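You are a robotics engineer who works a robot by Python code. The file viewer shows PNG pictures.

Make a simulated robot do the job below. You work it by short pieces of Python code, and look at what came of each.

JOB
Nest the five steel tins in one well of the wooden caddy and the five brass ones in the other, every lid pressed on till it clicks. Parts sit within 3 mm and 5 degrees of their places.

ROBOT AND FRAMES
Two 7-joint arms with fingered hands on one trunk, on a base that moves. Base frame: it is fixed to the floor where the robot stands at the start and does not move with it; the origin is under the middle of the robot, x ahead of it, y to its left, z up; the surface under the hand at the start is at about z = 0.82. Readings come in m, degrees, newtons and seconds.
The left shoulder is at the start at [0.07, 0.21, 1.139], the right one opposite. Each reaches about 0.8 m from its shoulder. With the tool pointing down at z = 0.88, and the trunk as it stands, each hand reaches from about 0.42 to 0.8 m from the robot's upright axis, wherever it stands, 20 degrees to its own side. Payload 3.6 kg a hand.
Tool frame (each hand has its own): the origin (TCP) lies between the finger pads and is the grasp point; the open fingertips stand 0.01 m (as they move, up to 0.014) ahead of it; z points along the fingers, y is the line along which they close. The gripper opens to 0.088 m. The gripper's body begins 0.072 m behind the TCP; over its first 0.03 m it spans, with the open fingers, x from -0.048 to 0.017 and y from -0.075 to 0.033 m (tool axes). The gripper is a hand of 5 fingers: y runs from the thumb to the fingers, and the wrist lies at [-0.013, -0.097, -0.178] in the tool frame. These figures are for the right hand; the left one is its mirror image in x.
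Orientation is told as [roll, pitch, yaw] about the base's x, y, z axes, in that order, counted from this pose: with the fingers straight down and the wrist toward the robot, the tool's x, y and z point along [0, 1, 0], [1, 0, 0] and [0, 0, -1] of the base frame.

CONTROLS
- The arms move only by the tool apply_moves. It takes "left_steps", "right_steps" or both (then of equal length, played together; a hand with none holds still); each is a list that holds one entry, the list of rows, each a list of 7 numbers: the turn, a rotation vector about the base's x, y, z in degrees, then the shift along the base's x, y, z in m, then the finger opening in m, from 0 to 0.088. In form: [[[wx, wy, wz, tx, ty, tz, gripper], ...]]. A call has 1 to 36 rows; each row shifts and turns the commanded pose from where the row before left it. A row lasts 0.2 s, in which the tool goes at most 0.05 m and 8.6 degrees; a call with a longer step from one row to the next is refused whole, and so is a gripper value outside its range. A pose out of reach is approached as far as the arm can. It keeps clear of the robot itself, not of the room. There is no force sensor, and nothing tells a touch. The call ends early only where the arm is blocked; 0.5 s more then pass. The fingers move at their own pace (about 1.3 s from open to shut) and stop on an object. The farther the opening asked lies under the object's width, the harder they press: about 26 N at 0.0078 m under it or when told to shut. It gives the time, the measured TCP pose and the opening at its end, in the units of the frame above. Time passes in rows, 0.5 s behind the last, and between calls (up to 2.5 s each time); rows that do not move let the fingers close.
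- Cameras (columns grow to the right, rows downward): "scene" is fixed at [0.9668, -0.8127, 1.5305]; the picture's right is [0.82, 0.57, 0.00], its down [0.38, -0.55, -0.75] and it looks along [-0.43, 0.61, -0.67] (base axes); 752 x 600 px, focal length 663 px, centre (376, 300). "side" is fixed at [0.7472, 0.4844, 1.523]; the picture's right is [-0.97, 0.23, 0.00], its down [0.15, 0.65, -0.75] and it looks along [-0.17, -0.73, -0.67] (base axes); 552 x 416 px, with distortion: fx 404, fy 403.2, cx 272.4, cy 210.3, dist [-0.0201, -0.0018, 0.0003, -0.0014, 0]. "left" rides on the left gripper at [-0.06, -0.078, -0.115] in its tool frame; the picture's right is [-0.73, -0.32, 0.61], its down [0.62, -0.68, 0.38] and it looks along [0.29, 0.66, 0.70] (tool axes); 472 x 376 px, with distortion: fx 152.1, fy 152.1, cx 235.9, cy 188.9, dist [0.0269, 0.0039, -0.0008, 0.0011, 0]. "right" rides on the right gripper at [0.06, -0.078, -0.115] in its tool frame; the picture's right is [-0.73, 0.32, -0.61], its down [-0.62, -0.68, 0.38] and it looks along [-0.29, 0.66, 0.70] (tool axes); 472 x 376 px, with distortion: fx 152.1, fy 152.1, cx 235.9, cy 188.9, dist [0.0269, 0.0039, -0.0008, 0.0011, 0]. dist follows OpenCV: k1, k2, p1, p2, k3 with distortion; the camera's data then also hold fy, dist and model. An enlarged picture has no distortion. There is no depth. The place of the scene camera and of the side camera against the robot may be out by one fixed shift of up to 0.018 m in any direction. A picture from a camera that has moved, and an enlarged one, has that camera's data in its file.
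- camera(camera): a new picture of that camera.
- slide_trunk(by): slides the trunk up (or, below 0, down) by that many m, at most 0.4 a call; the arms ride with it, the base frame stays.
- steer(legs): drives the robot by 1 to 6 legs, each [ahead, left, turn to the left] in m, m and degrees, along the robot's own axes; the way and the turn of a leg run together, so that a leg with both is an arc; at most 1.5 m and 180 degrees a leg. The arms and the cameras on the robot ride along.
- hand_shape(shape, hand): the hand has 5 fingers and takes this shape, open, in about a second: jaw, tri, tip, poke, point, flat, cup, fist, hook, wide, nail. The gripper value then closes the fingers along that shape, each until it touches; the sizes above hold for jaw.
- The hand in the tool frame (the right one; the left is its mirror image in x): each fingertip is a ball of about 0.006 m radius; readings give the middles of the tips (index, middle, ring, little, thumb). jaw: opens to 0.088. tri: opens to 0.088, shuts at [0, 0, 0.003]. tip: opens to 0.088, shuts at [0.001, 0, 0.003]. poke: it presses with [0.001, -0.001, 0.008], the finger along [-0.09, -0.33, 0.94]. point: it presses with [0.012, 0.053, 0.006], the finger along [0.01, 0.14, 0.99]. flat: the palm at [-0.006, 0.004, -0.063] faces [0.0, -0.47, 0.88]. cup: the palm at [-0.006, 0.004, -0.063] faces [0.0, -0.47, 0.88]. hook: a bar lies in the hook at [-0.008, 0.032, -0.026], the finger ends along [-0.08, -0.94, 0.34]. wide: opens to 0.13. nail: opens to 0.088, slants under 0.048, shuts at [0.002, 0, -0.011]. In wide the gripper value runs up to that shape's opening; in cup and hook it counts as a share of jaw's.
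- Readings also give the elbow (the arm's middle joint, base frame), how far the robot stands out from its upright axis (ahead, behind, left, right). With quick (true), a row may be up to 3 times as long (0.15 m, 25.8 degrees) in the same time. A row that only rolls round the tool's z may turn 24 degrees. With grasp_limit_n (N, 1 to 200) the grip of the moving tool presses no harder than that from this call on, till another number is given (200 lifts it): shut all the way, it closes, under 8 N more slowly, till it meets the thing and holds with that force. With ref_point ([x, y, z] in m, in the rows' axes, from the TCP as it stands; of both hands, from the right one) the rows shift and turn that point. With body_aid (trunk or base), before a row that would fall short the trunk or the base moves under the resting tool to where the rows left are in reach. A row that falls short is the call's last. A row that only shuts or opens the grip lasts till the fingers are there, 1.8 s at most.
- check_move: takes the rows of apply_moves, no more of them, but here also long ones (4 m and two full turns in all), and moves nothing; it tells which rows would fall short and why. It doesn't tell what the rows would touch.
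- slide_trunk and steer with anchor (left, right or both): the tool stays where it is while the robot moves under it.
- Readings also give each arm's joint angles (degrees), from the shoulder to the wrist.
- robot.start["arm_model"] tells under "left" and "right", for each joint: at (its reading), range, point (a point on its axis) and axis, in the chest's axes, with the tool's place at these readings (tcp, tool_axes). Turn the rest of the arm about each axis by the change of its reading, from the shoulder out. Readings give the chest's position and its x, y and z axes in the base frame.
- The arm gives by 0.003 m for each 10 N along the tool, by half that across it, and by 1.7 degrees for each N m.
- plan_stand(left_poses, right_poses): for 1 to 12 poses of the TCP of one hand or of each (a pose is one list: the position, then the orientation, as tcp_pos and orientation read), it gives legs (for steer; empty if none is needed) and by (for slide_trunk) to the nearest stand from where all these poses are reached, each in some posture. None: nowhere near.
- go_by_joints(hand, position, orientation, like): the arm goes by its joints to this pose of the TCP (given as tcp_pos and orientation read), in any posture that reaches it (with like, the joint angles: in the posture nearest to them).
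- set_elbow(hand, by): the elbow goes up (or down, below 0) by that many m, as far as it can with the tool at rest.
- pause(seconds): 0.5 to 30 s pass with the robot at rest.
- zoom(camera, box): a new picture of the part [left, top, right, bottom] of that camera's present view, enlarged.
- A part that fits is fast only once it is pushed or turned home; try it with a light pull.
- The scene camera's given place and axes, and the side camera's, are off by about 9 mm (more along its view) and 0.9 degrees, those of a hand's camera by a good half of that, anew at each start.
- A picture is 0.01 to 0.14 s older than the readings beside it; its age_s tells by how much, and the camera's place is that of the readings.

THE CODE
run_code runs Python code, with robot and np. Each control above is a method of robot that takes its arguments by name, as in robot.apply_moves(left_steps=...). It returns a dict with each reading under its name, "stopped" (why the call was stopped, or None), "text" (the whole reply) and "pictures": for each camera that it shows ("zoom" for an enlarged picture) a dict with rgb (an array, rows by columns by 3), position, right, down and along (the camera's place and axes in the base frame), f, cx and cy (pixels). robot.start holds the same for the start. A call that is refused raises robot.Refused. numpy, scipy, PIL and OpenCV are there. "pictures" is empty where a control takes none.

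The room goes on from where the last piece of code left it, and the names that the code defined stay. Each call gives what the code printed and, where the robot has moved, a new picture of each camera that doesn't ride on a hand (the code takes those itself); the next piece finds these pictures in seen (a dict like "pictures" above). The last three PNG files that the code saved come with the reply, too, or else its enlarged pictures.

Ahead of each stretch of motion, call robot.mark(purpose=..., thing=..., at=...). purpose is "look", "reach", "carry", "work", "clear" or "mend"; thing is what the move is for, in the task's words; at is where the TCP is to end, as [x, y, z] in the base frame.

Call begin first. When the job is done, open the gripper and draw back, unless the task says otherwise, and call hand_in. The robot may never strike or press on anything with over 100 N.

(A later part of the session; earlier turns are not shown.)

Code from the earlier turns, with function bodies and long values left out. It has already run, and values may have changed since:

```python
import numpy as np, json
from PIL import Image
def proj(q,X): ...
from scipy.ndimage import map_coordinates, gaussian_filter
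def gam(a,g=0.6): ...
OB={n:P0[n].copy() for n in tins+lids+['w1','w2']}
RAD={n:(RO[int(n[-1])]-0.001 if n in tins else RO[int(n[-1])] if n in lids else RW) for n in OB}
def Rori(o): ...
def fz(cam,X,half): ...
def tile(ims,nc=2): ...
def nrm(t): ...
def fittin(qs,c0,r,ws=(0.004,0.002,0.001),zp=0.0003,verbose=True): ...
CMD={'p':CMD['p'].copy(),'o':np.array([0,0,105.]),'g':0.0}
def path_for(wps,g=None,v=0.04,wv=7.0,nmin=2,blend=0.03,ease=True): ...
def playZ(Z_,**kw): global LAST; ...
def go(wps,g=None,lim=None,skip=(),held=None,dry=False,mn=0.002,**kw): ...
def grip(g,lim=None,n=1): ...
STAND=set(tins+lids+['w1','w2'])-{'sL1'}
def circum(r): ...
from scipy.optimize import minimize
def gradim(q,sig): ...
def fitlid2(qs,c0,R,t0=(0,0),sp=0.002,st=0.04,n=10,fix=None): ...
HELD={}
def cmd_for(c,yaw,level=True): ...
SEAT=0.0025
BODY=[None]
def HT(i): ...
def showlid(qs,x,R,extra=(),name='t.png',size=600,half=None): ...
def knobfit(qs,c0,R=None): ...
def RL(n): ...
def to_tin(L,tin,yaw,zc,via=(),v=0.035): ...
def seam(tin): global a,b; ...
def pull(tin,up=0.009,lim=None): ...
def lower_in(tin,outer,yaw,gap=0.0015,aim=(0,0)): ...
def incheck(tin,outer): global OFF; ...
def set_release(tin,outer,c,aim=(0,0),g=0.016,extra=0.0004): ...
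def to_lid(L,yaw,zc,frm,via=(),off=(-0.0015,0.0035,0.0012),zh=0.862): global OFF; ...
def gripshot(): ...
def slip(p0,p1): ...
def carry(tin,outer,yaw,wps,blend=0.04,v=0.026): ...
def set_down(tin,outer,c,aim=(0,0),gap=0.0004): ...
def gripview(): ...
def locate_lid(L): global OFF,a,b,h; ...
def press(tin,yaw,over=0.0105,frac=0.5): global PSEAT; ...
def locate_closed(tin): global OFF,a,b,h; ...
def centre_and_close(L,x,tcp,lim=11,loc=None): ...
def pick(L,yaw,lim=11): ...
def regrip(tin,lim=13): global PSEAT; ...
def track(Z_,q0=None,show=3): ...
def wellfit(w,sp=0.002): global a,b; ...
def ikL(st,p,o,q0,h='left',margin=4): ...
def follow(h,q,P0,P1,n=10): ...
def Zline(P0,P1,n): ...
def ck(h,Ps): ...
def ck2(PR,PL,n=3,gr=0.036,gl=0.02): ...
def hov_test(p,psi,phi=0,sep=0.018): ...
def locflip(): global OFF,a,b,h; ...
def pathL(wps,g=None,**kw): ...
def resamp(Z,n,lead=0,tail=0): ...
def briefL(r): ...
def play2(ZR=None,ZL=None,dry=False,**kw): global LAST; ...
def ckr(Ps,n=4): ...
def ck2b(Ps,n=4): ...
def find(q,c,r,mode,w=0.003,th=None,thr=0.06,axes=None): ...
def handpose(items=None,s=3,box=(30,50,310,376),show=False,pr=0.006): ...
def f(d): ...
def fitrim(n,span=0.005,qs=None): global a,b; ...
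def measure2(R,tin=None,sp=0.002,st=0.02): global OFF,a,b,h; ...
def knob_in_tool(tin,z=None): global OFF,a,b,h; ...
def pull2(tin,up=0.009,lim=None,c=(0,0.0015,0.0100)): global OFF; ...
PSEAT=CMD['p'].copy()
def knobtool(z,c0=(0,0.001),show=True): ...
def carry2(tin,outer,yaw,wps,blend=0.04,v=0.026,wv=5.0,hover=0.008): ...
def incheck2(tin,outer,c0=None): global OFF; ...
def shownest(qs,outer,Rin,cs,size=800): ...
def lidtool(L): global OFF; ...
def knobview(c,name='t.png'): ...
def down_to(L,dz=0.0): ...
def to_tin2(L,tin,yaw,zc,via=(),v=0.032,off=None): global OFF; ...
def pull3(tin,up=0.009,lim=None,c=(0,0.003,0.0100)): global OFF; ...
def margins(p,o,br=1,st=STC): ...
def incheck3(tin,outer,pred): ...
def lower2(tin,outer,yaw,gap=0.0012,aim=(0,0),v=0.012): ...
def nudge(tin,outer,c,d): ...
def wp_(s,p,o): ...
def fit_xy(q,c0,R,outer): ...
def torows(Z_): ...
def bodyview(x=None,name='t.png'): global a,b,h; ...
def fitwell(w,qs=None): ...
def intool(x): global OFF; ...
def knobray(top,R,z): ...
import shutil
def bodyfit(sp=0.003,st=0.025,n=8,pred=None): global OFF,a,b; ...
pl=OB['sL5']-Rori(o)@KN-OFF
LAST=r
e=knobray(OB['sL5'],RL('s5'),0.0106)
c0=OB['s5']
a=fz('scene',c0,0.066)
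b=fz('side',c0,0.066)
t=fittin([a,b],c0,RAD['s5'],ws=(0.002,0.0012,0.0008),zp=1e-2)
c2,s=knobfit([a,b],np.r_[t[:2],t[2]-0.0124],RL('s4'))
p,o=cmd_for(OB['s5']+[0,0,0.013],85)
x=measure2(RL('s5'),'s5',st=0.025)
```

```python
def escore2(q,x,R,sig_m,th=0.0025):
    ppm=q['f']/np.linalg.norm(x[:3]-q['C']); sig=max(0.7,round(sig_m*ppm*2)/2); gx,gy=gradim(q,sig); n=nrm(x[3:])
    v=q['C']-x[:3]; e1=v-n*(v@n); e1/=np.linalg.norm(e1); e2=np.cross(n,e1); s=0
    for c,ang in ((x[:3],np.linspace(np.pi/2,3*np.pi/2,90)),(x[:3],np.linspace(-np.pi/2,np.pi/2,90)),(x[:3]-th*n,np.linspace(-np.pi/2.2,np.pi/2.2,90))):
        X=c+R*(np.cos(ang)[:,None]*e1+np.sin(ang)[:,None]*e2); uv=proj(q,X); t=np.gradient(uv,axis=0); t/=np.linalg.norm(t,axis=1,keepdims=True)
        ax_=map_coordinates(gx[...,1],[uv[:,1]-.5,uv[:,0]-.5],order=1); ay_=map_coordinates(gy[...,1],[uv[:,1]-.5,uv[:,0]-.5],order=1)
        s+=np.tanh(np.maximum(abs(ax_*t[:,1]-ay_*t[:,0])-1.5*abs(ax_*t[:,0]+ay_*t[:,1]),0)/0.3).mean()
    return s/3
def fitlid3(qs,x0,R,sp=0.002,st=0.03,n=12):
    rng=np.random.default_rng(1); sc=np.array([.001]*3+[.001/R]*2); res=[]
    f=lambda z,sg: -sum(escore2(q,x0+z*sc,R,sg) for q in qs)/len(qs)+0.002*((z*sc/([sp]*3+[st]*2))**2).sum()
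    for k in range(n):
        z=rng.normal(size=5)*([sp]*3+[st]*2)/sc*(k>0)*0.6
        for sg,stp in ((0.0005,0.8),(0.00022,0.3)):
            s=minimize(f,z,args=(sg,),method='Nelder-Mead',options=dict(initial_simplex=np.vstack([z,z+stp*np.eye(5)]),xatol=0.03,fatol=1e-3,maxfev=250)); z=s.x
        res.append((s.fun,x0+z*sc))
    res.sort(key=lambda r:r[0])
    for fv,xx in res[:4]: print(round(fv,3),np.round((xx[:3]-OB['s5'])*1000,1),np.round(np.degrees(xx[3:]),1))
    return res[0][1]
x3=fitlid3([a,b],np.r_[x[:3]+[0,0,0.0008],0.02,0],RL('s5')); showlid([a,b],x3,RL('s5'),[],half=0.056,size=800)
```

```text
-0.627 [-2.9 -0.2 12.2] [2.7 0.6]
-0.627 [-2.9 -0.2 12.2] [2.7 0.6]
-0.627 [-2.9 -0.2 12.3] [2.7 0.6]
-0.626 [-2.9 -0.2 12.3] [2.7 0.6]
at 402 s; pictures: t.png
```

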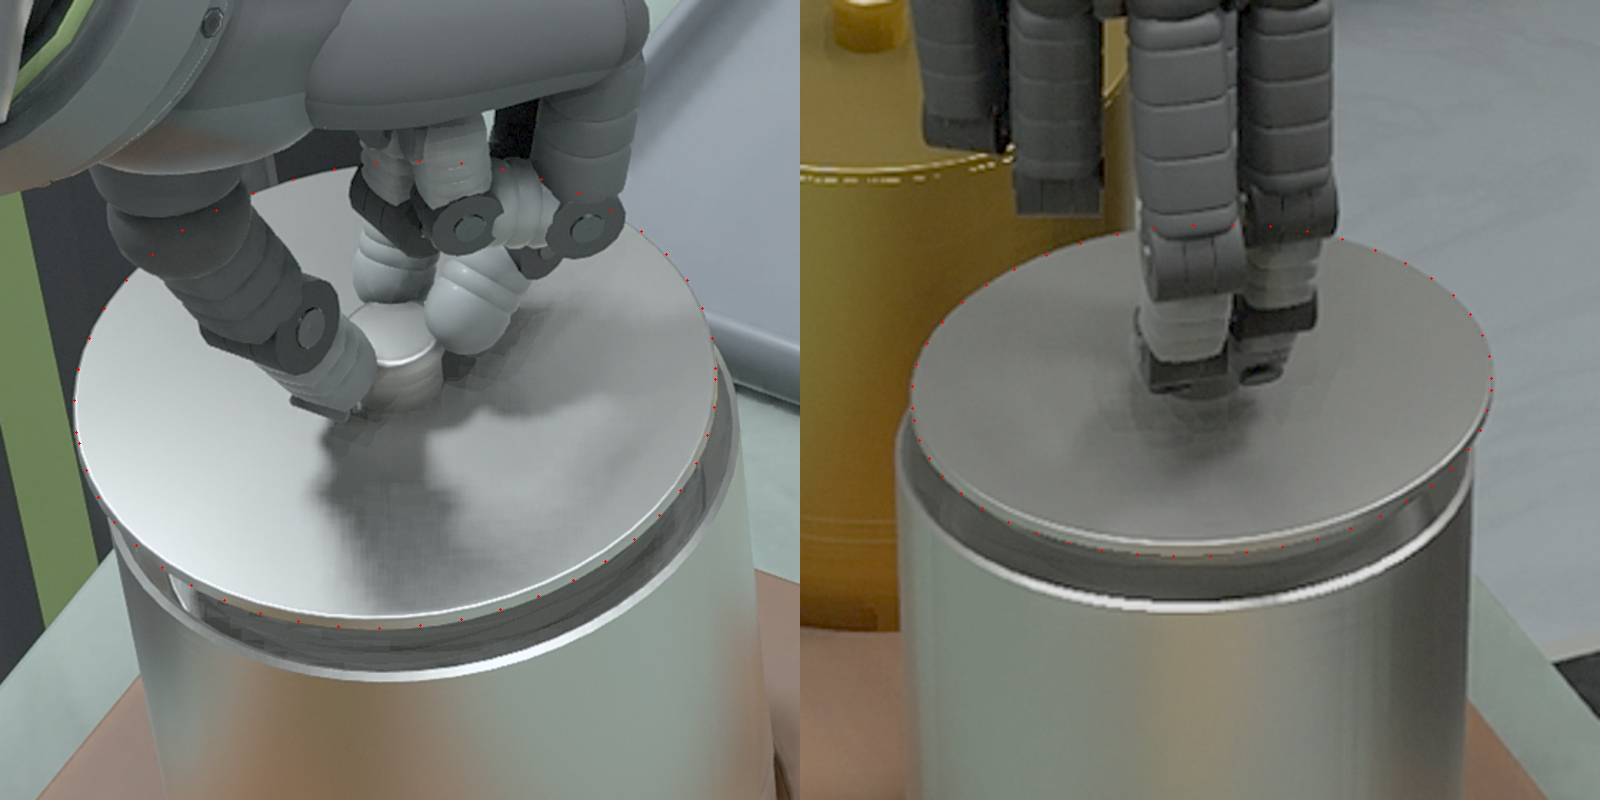

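```python
HELD['n']=Rori(CMD['o']).T@nrm(np.radians([2.8,0.4]))
p,o=cmd_for(OB['s5']+[-0.0010,0,0.0098],85); print(p-CMD['p'],o)
playZ(path_for([(p,o)],v=0.002,wv=1.5))
x=measure2(RL('s5'),'s5',st=0.02)
```

```text
[ 0.001   0.0004 -0.0029] [-3.256  -3.4819 85.    ]
t 403.6 stop None o [-3.2, -3.6, 85.0] w 0.0063 q [11, 105, -89, 82, 14, 57, 22] tips mm [[7.5, 8.9, 3.6], [-7.6, 9.3, 2.9], [0.1, -10.0, 2.3]]
  cmd [ 0.5349 -0.4077  0.9544] [-3.256  -3.4819 85.    ] meas-cmd mm [-3.2 -0.6  1.2] 4 rows
lid [ 0.5326 -0.4028  0.9438] tilt deg [0.1 1.3] scores [np.float64(0.66), np.float64(0.77)] runner-up d mm [np.float64(0.0), np.float64(0.0), np.float64(0.0)]
OFF [-3.   3.4  0.3]
top - tin mm [0.5 0.3 9.9] bottom - tin [0.5 0.1 1.9]
at 404 s; pictures: scene, side, t.png
```

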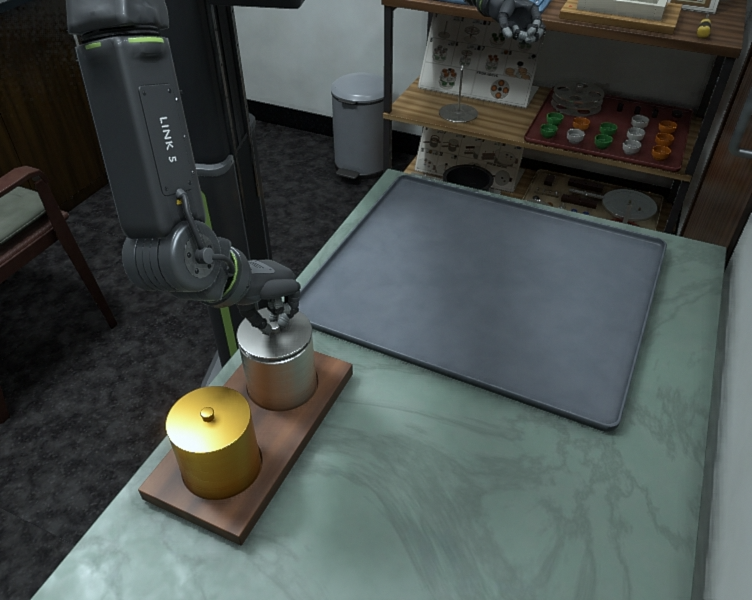

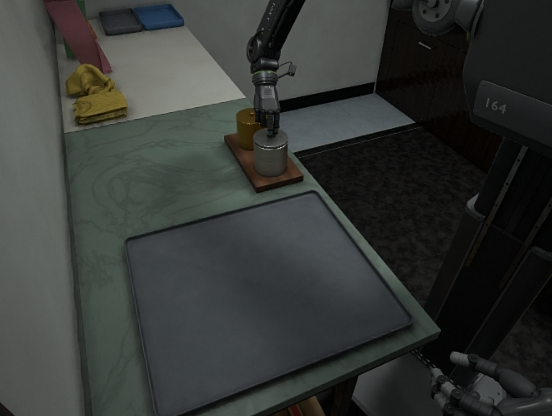

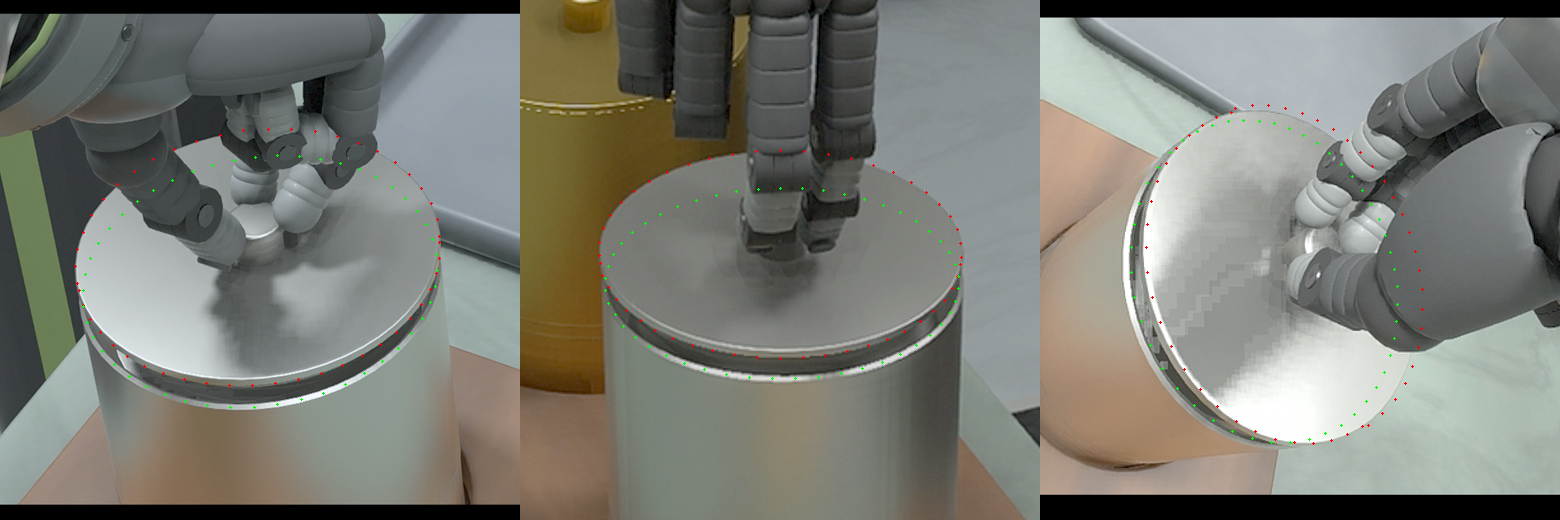

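```python
press('s5',85); print(circum(LAST))
```

```text
t 405.3 stop None o [-3.5, -4.1, 84.9] w 0.0071 q [11, 103, -90, 79, 15, 58, 21] tips mm [[7.2, 8.2, 3.0], [-7.6, 9.3, 2.9], [-0.7, -10.5, 1.7]]
  cmd [ 0.5344 -0.4081  0.9355] [-3.2409 -4.1291 85.    ] meas-cmd mm [-2.7 -0.8  8.5] 8 rows
(array([-0.8,  0.6]), np.float64(11.1))
at 405 s; pictures: scene, side, t2.png
```

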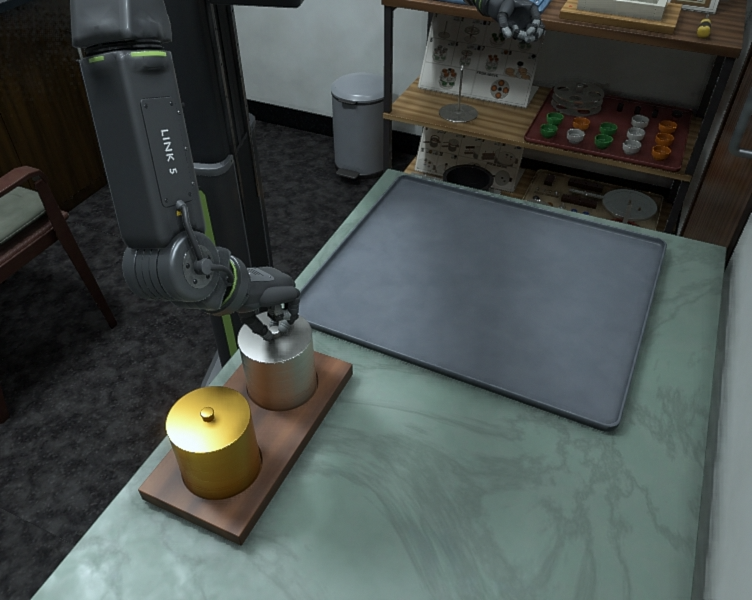

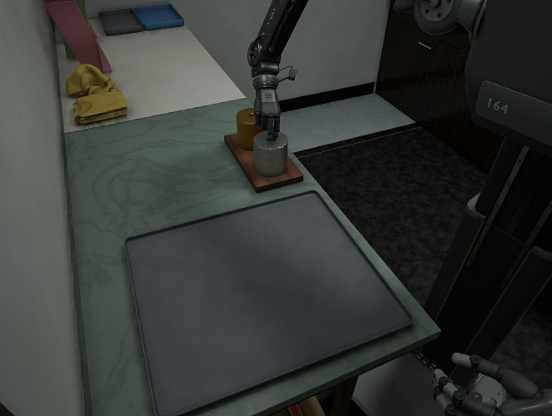

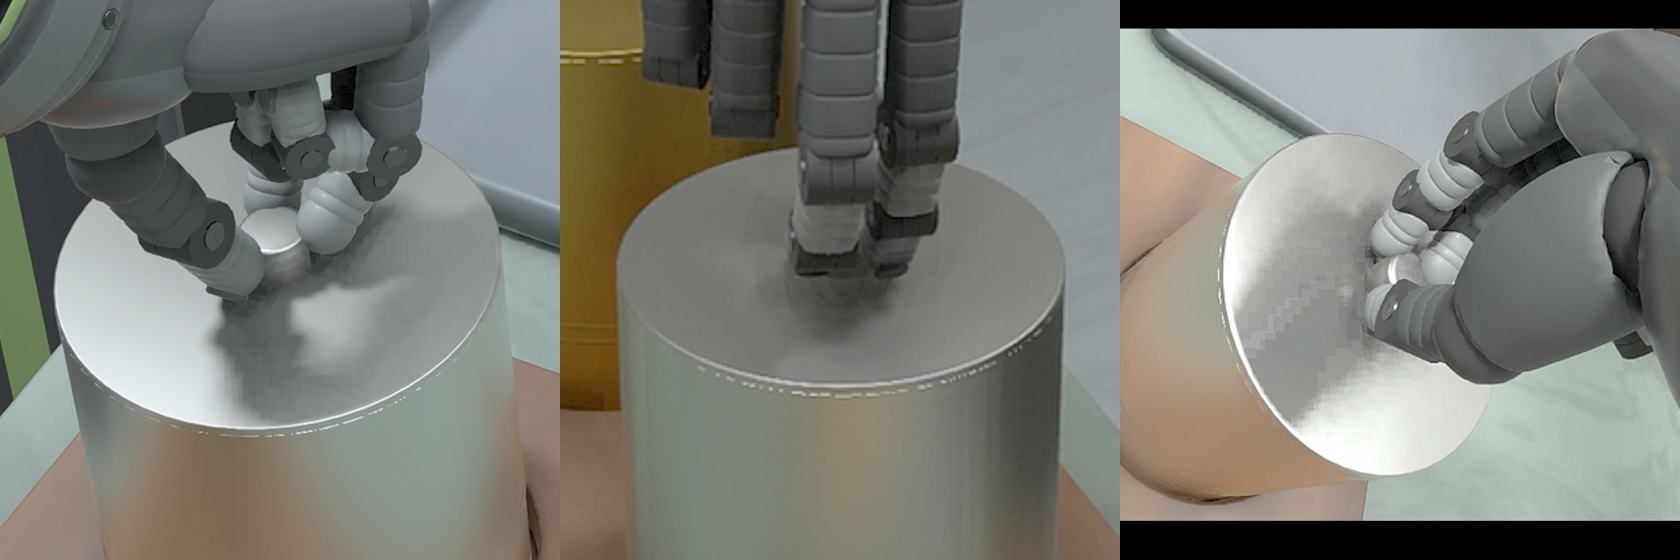

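```python
robot.mark(purpose='work',thing='light pull on the lid of the largest steel tin',at=[float(v) for v in PSEAT+[0,0,0.0045]])
r0=np.array(LAST['right_tcp_pos'])
playZ(path_for([(PSEAT+[0,0,0.0045],CMD['o'])],v=0.004)); print(circum(LAST),'hand rose',np.round((np.array(LAST['right_tcp_pos'])-r0)*1000,1))
seam('s5')
x3=fitlid3([a,b],np.r_[OB['s5']+[0,0,SEAT+0.002],0,0],RL('s5'),sp=0.002,st=0.015,n=6)
```

```text
t 407.1 stop None o [-3.2, -4.2, 85.1] w 0.0055 q [11, 104, -89, 81, 15, 58, 22] tips mm [[6.5, 6.4, 2.6], [-7.3, 8.8, 3.7], [-0.4, -4.9, 1.4]]
  cmd [ 0.5344 -0.4081  0.9505] [-3.2409 -4.1291 85.    ] meas-cmd mm [-3.5 -0.1  1.7] 6 rows
(array([-1.1,  3.3]), np.float64(8.2)) hand rose [-0.8  0.7  8.2]
-0.434 [-0.6  0.9  3. ] [ 0.1 -1.4]
-0.355 [-0.4  0.4  3.8] [-0.7  1.6]
-0.355 [-0.4  0.4  3.8] [-0.7  1.6]
-0.355 [-0.4  0.4  3.8] [-0.7  1.6]
at 407 s; pictures: scene, side, t2.png
```

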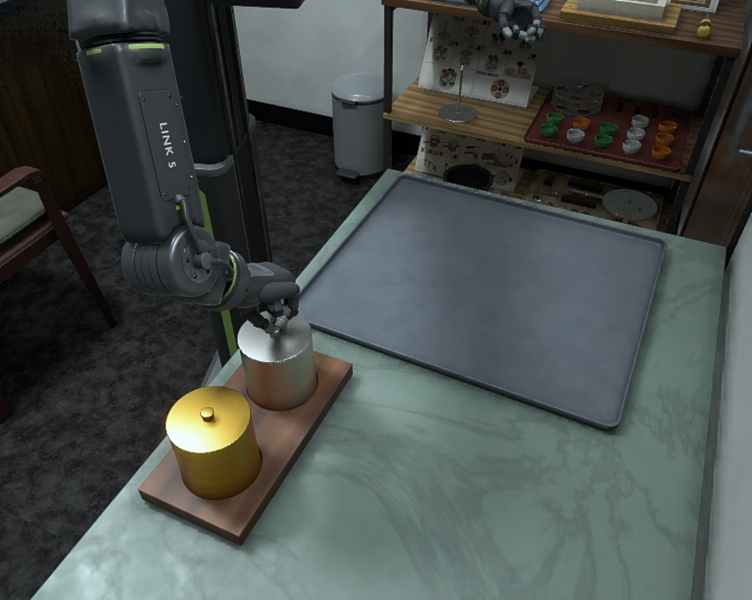

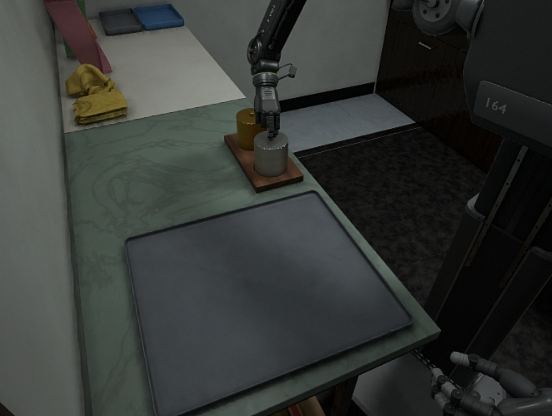

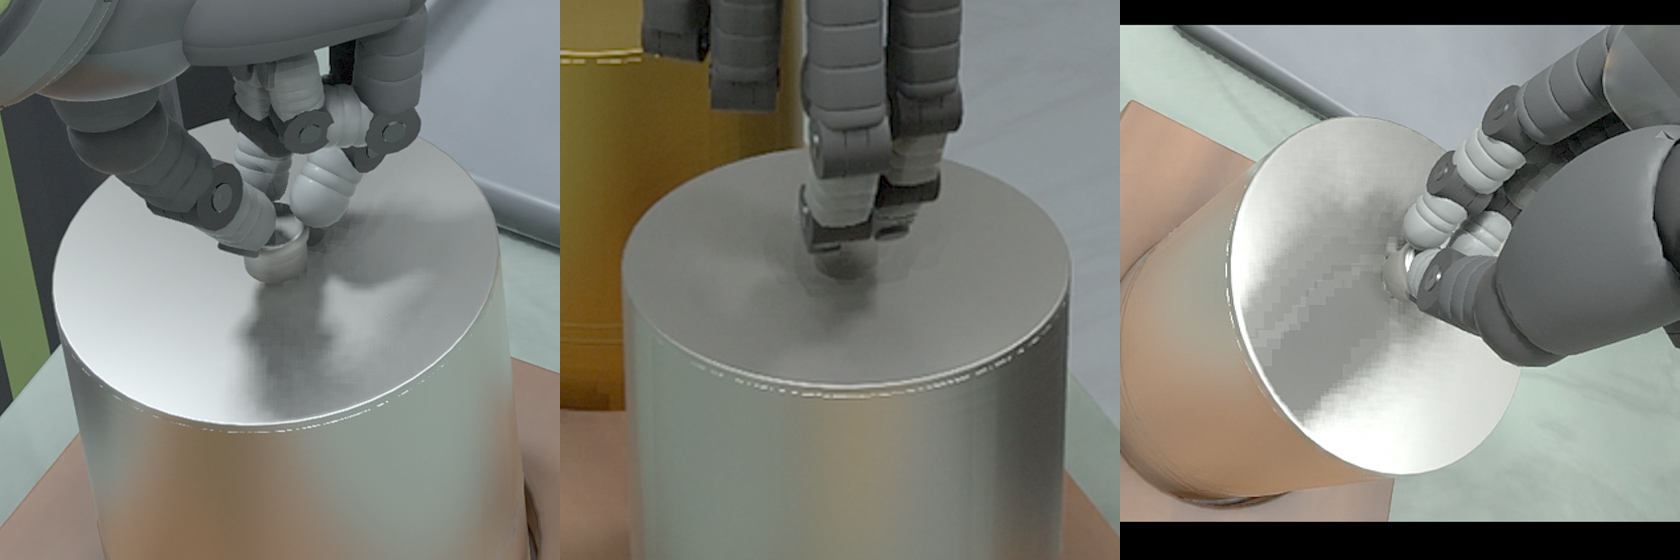

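```python
pe=np.array([0.465,-0.345,1.06]); oe=np.array([-3.,-4,85])
robot.mark(purpose='clear',thing='draw back from the caddy',at=[float(v) for v in pe])
go([(CMD['p']+[0,0,0.012],CMD['o']),(CMD['p']+[0,0,0.06],CMD['o']),(pe,oe)],g=[0.02,0.055,0.088],blend=[0.004,0.04],v=0.022,skip=['s5'])
x1=wellfit('w1'); shutil.copy('t.png','t2.png')
x2=wellfit('w2')
```

```text
clear (1, None, None) 
t 409.8 stop None o [-2.7, -4.2, 84.8] w 0.083 q [12, 130, -92, 114, 15, 51, 18] tips mm [[7.9, 48.4, 2.0], [-6.1, 48.6, 3.2], [0.2, -50.5, 0.5]]
  cmd [ 0.465 -0.345  1.06 ] [-3. -4. 85.] meas-cmd mm [-1.9 -0.8  0.2] 10 rows
lid [ 0.5313 -0.4017  0.9355] tilt deg [-0.1  0.1] scores [np.float64(0.99), np.float64(1.11)] runner-up d mm [np.float64(0.1), np.float64(0.1), np.float64(0.4)]
top - well [-1.4  0.7  0.2] foot [-1.2  0.5  0.2]
lid [ 0.5543 -0.5402  0.9356] tilt deg [-1.2  1.1] scores [np.float64(1.54), np.float64(1.02)] runner-up d mm [np.float64(0.1), np.float64(0.1), np.float64(0.4)]
top - well [-0.8 -0.2  0.3] foot [ 1.3 -2.2  0.3]
at 410 s; pictures: scene, side, t2.png, t.png
```

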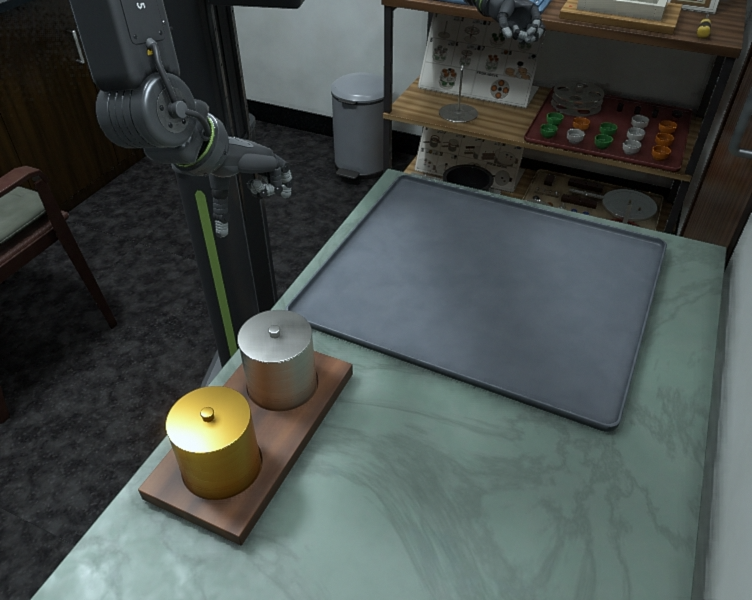

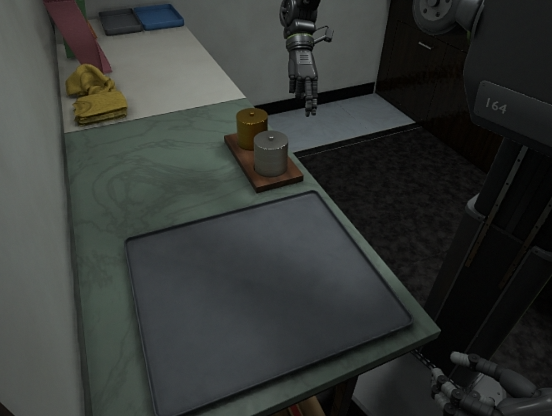

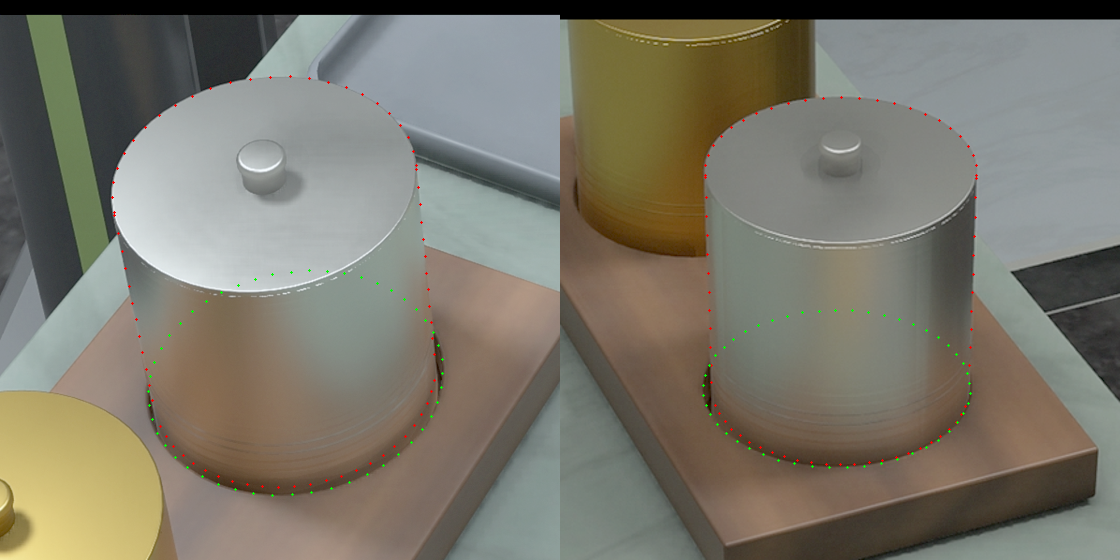

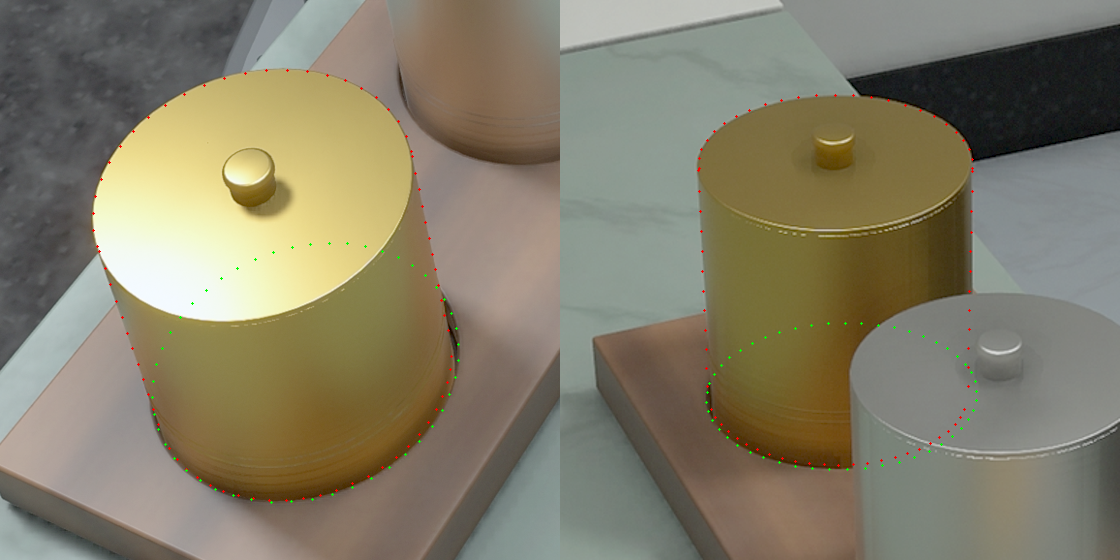

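```python
print('left',LAST['left_tcp_pos'],LAST['left_width'],'right',LAST['right_tcp_pos'],LAST['right_width'])
ims=[]; BODY[0]=None
for w,xx in (('w1',x1),('w2',x2)):
    qs=[fz('scene',xx[:3],0.06),fz('side',xx[:3],0.06)]
    y=fitlid2(qs,xx[:3],0.0455,sp=0.001,st=0.02,n=5); print(w,'lid - well',np.round((y[:3]-OB[w])*1000,1))
    for q in qs:
        ppm=q['f']/np.linalg.norm(xx[:3]-q['C']); hf=int(0.055*ppm); u,v=proj(q,xx[:3]-[0,0,0.008]).astype(int)
        ims.append(gam(np.array(Image.fromarray(q['rgb']).crop((u-hf,v-hf,u+hf,v+hf)).resize((600,600),Image.BICUBIC)),0.8))
Image.fromarray(tile(ims,2)).save('t.png')
print({k:round(RAD[k]*1000,1) for k in ('s1','s2','s3','s4','s5','w1','w2')})
```

```text
left [0.4997, 0.3256, 1.0714] 0.0252 right [0.4631, -0.3458, 1.0602] 0.083
lid [ 0.5309 -0.4018  0.9363] tilt deg [-1.4  0.5] scores [np.float64(0.81), np.float64(0.56)] runner-up d mm [np.float64(0.0), np.float64(1.2), np.float64(1.2)]
w1 lid - well [-1.7  0.6 90.7]
lid [ 0.5541 -0.5403  0.9361] tilt deg [-1.1  0.4] scores [np.float64(0.94), np.float64(0.64)] runner-up d mm [np.float64(0.2), np.float64(0.0), np.float64(1.2)]
w2 lid - well [-1.  -0.3 90.5]
{'s1': np.float64(20.8), 's2': np.float64(26.8), 's3': np.float64(32.8), 's4': np.float64(38.8), 's5': np.float64(44.7), 'w1': np.float64(47.3), 'w2': np.float64(47.3)}
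at 410 s; pictures: t.png
```

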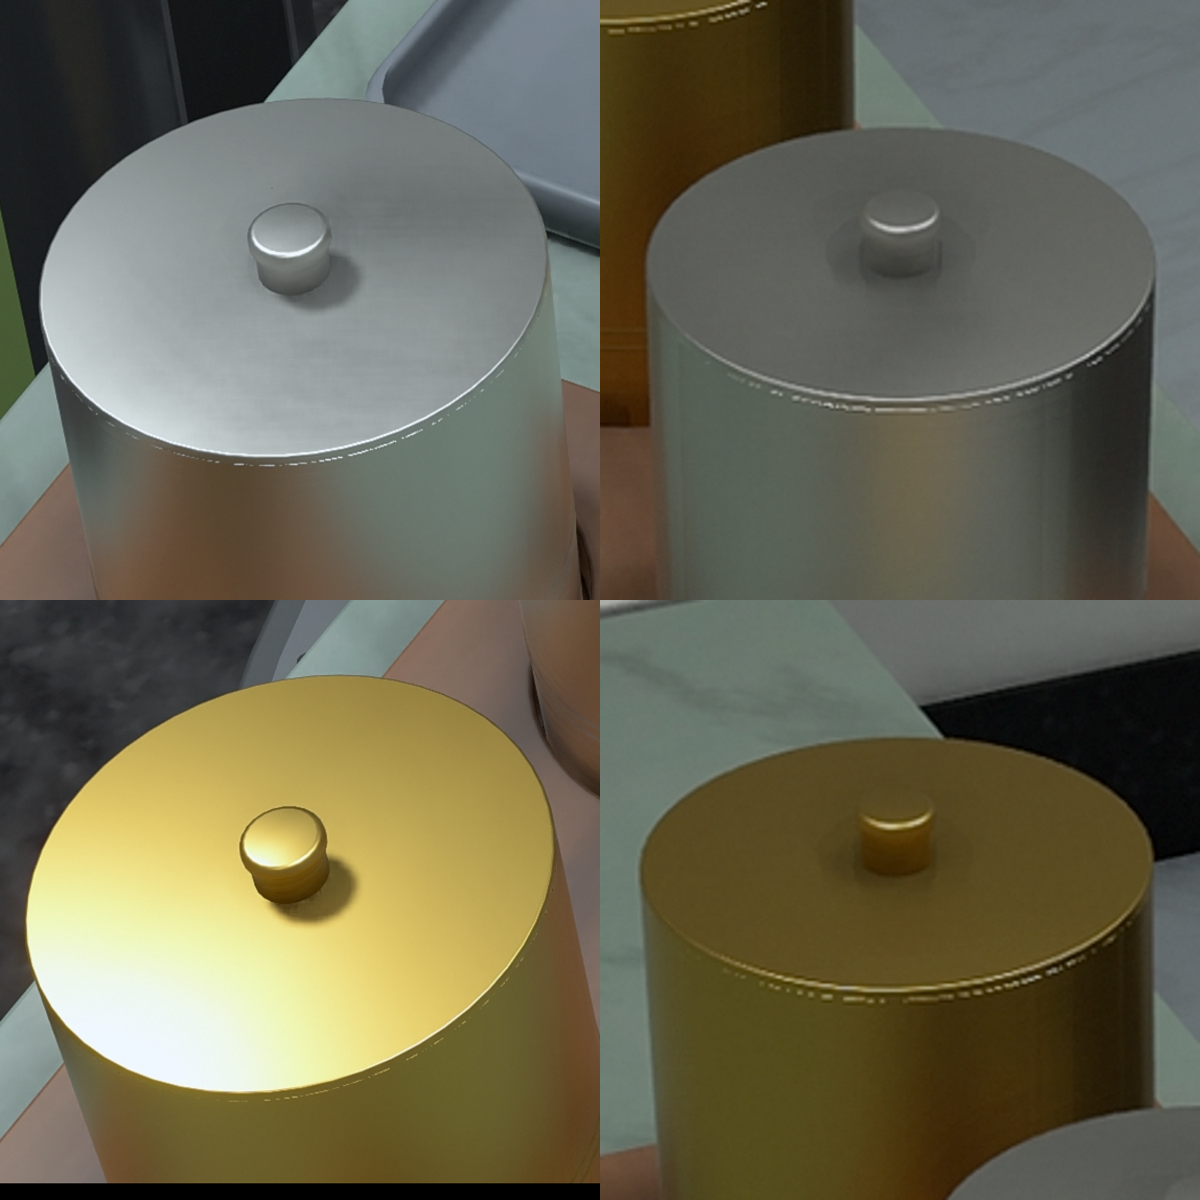

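```python
robot.mark(purpose='clear',thing='open the empty left hand',at=[0.5,0.326,1.071])
r=robot.apply_moves(left_steps=[[[0,0,0,0,0,0,0.088]]]); print(r['stopped'],r['left_width'],r['right_width'],r['left_tcp_pos'])
```

```text
None 0.0824 0.0828 [0.4997, 0.3257, 1.0714]
at 415 s; pictures: scene, side
```

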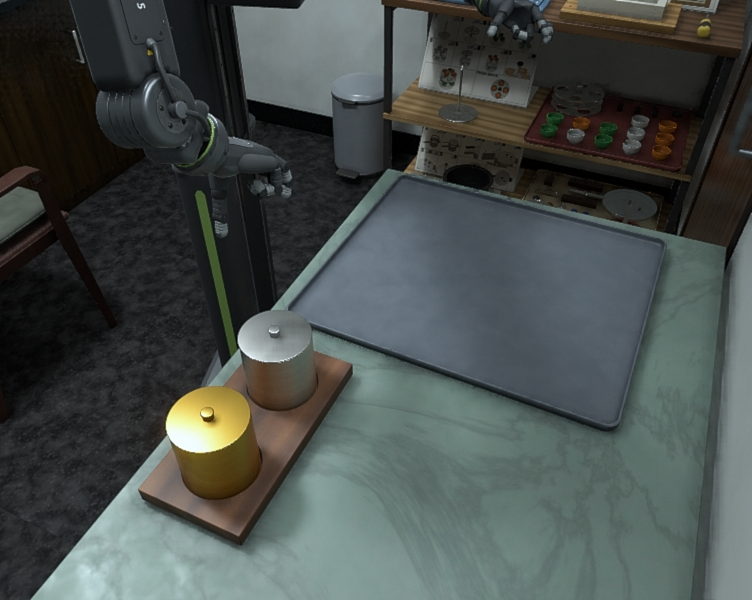

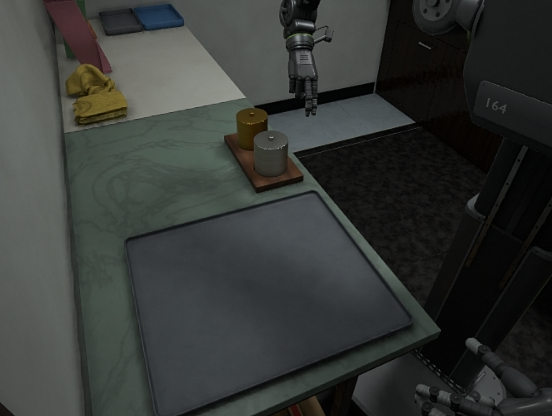

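Request:
hand_in()

```text
Handed in.
```

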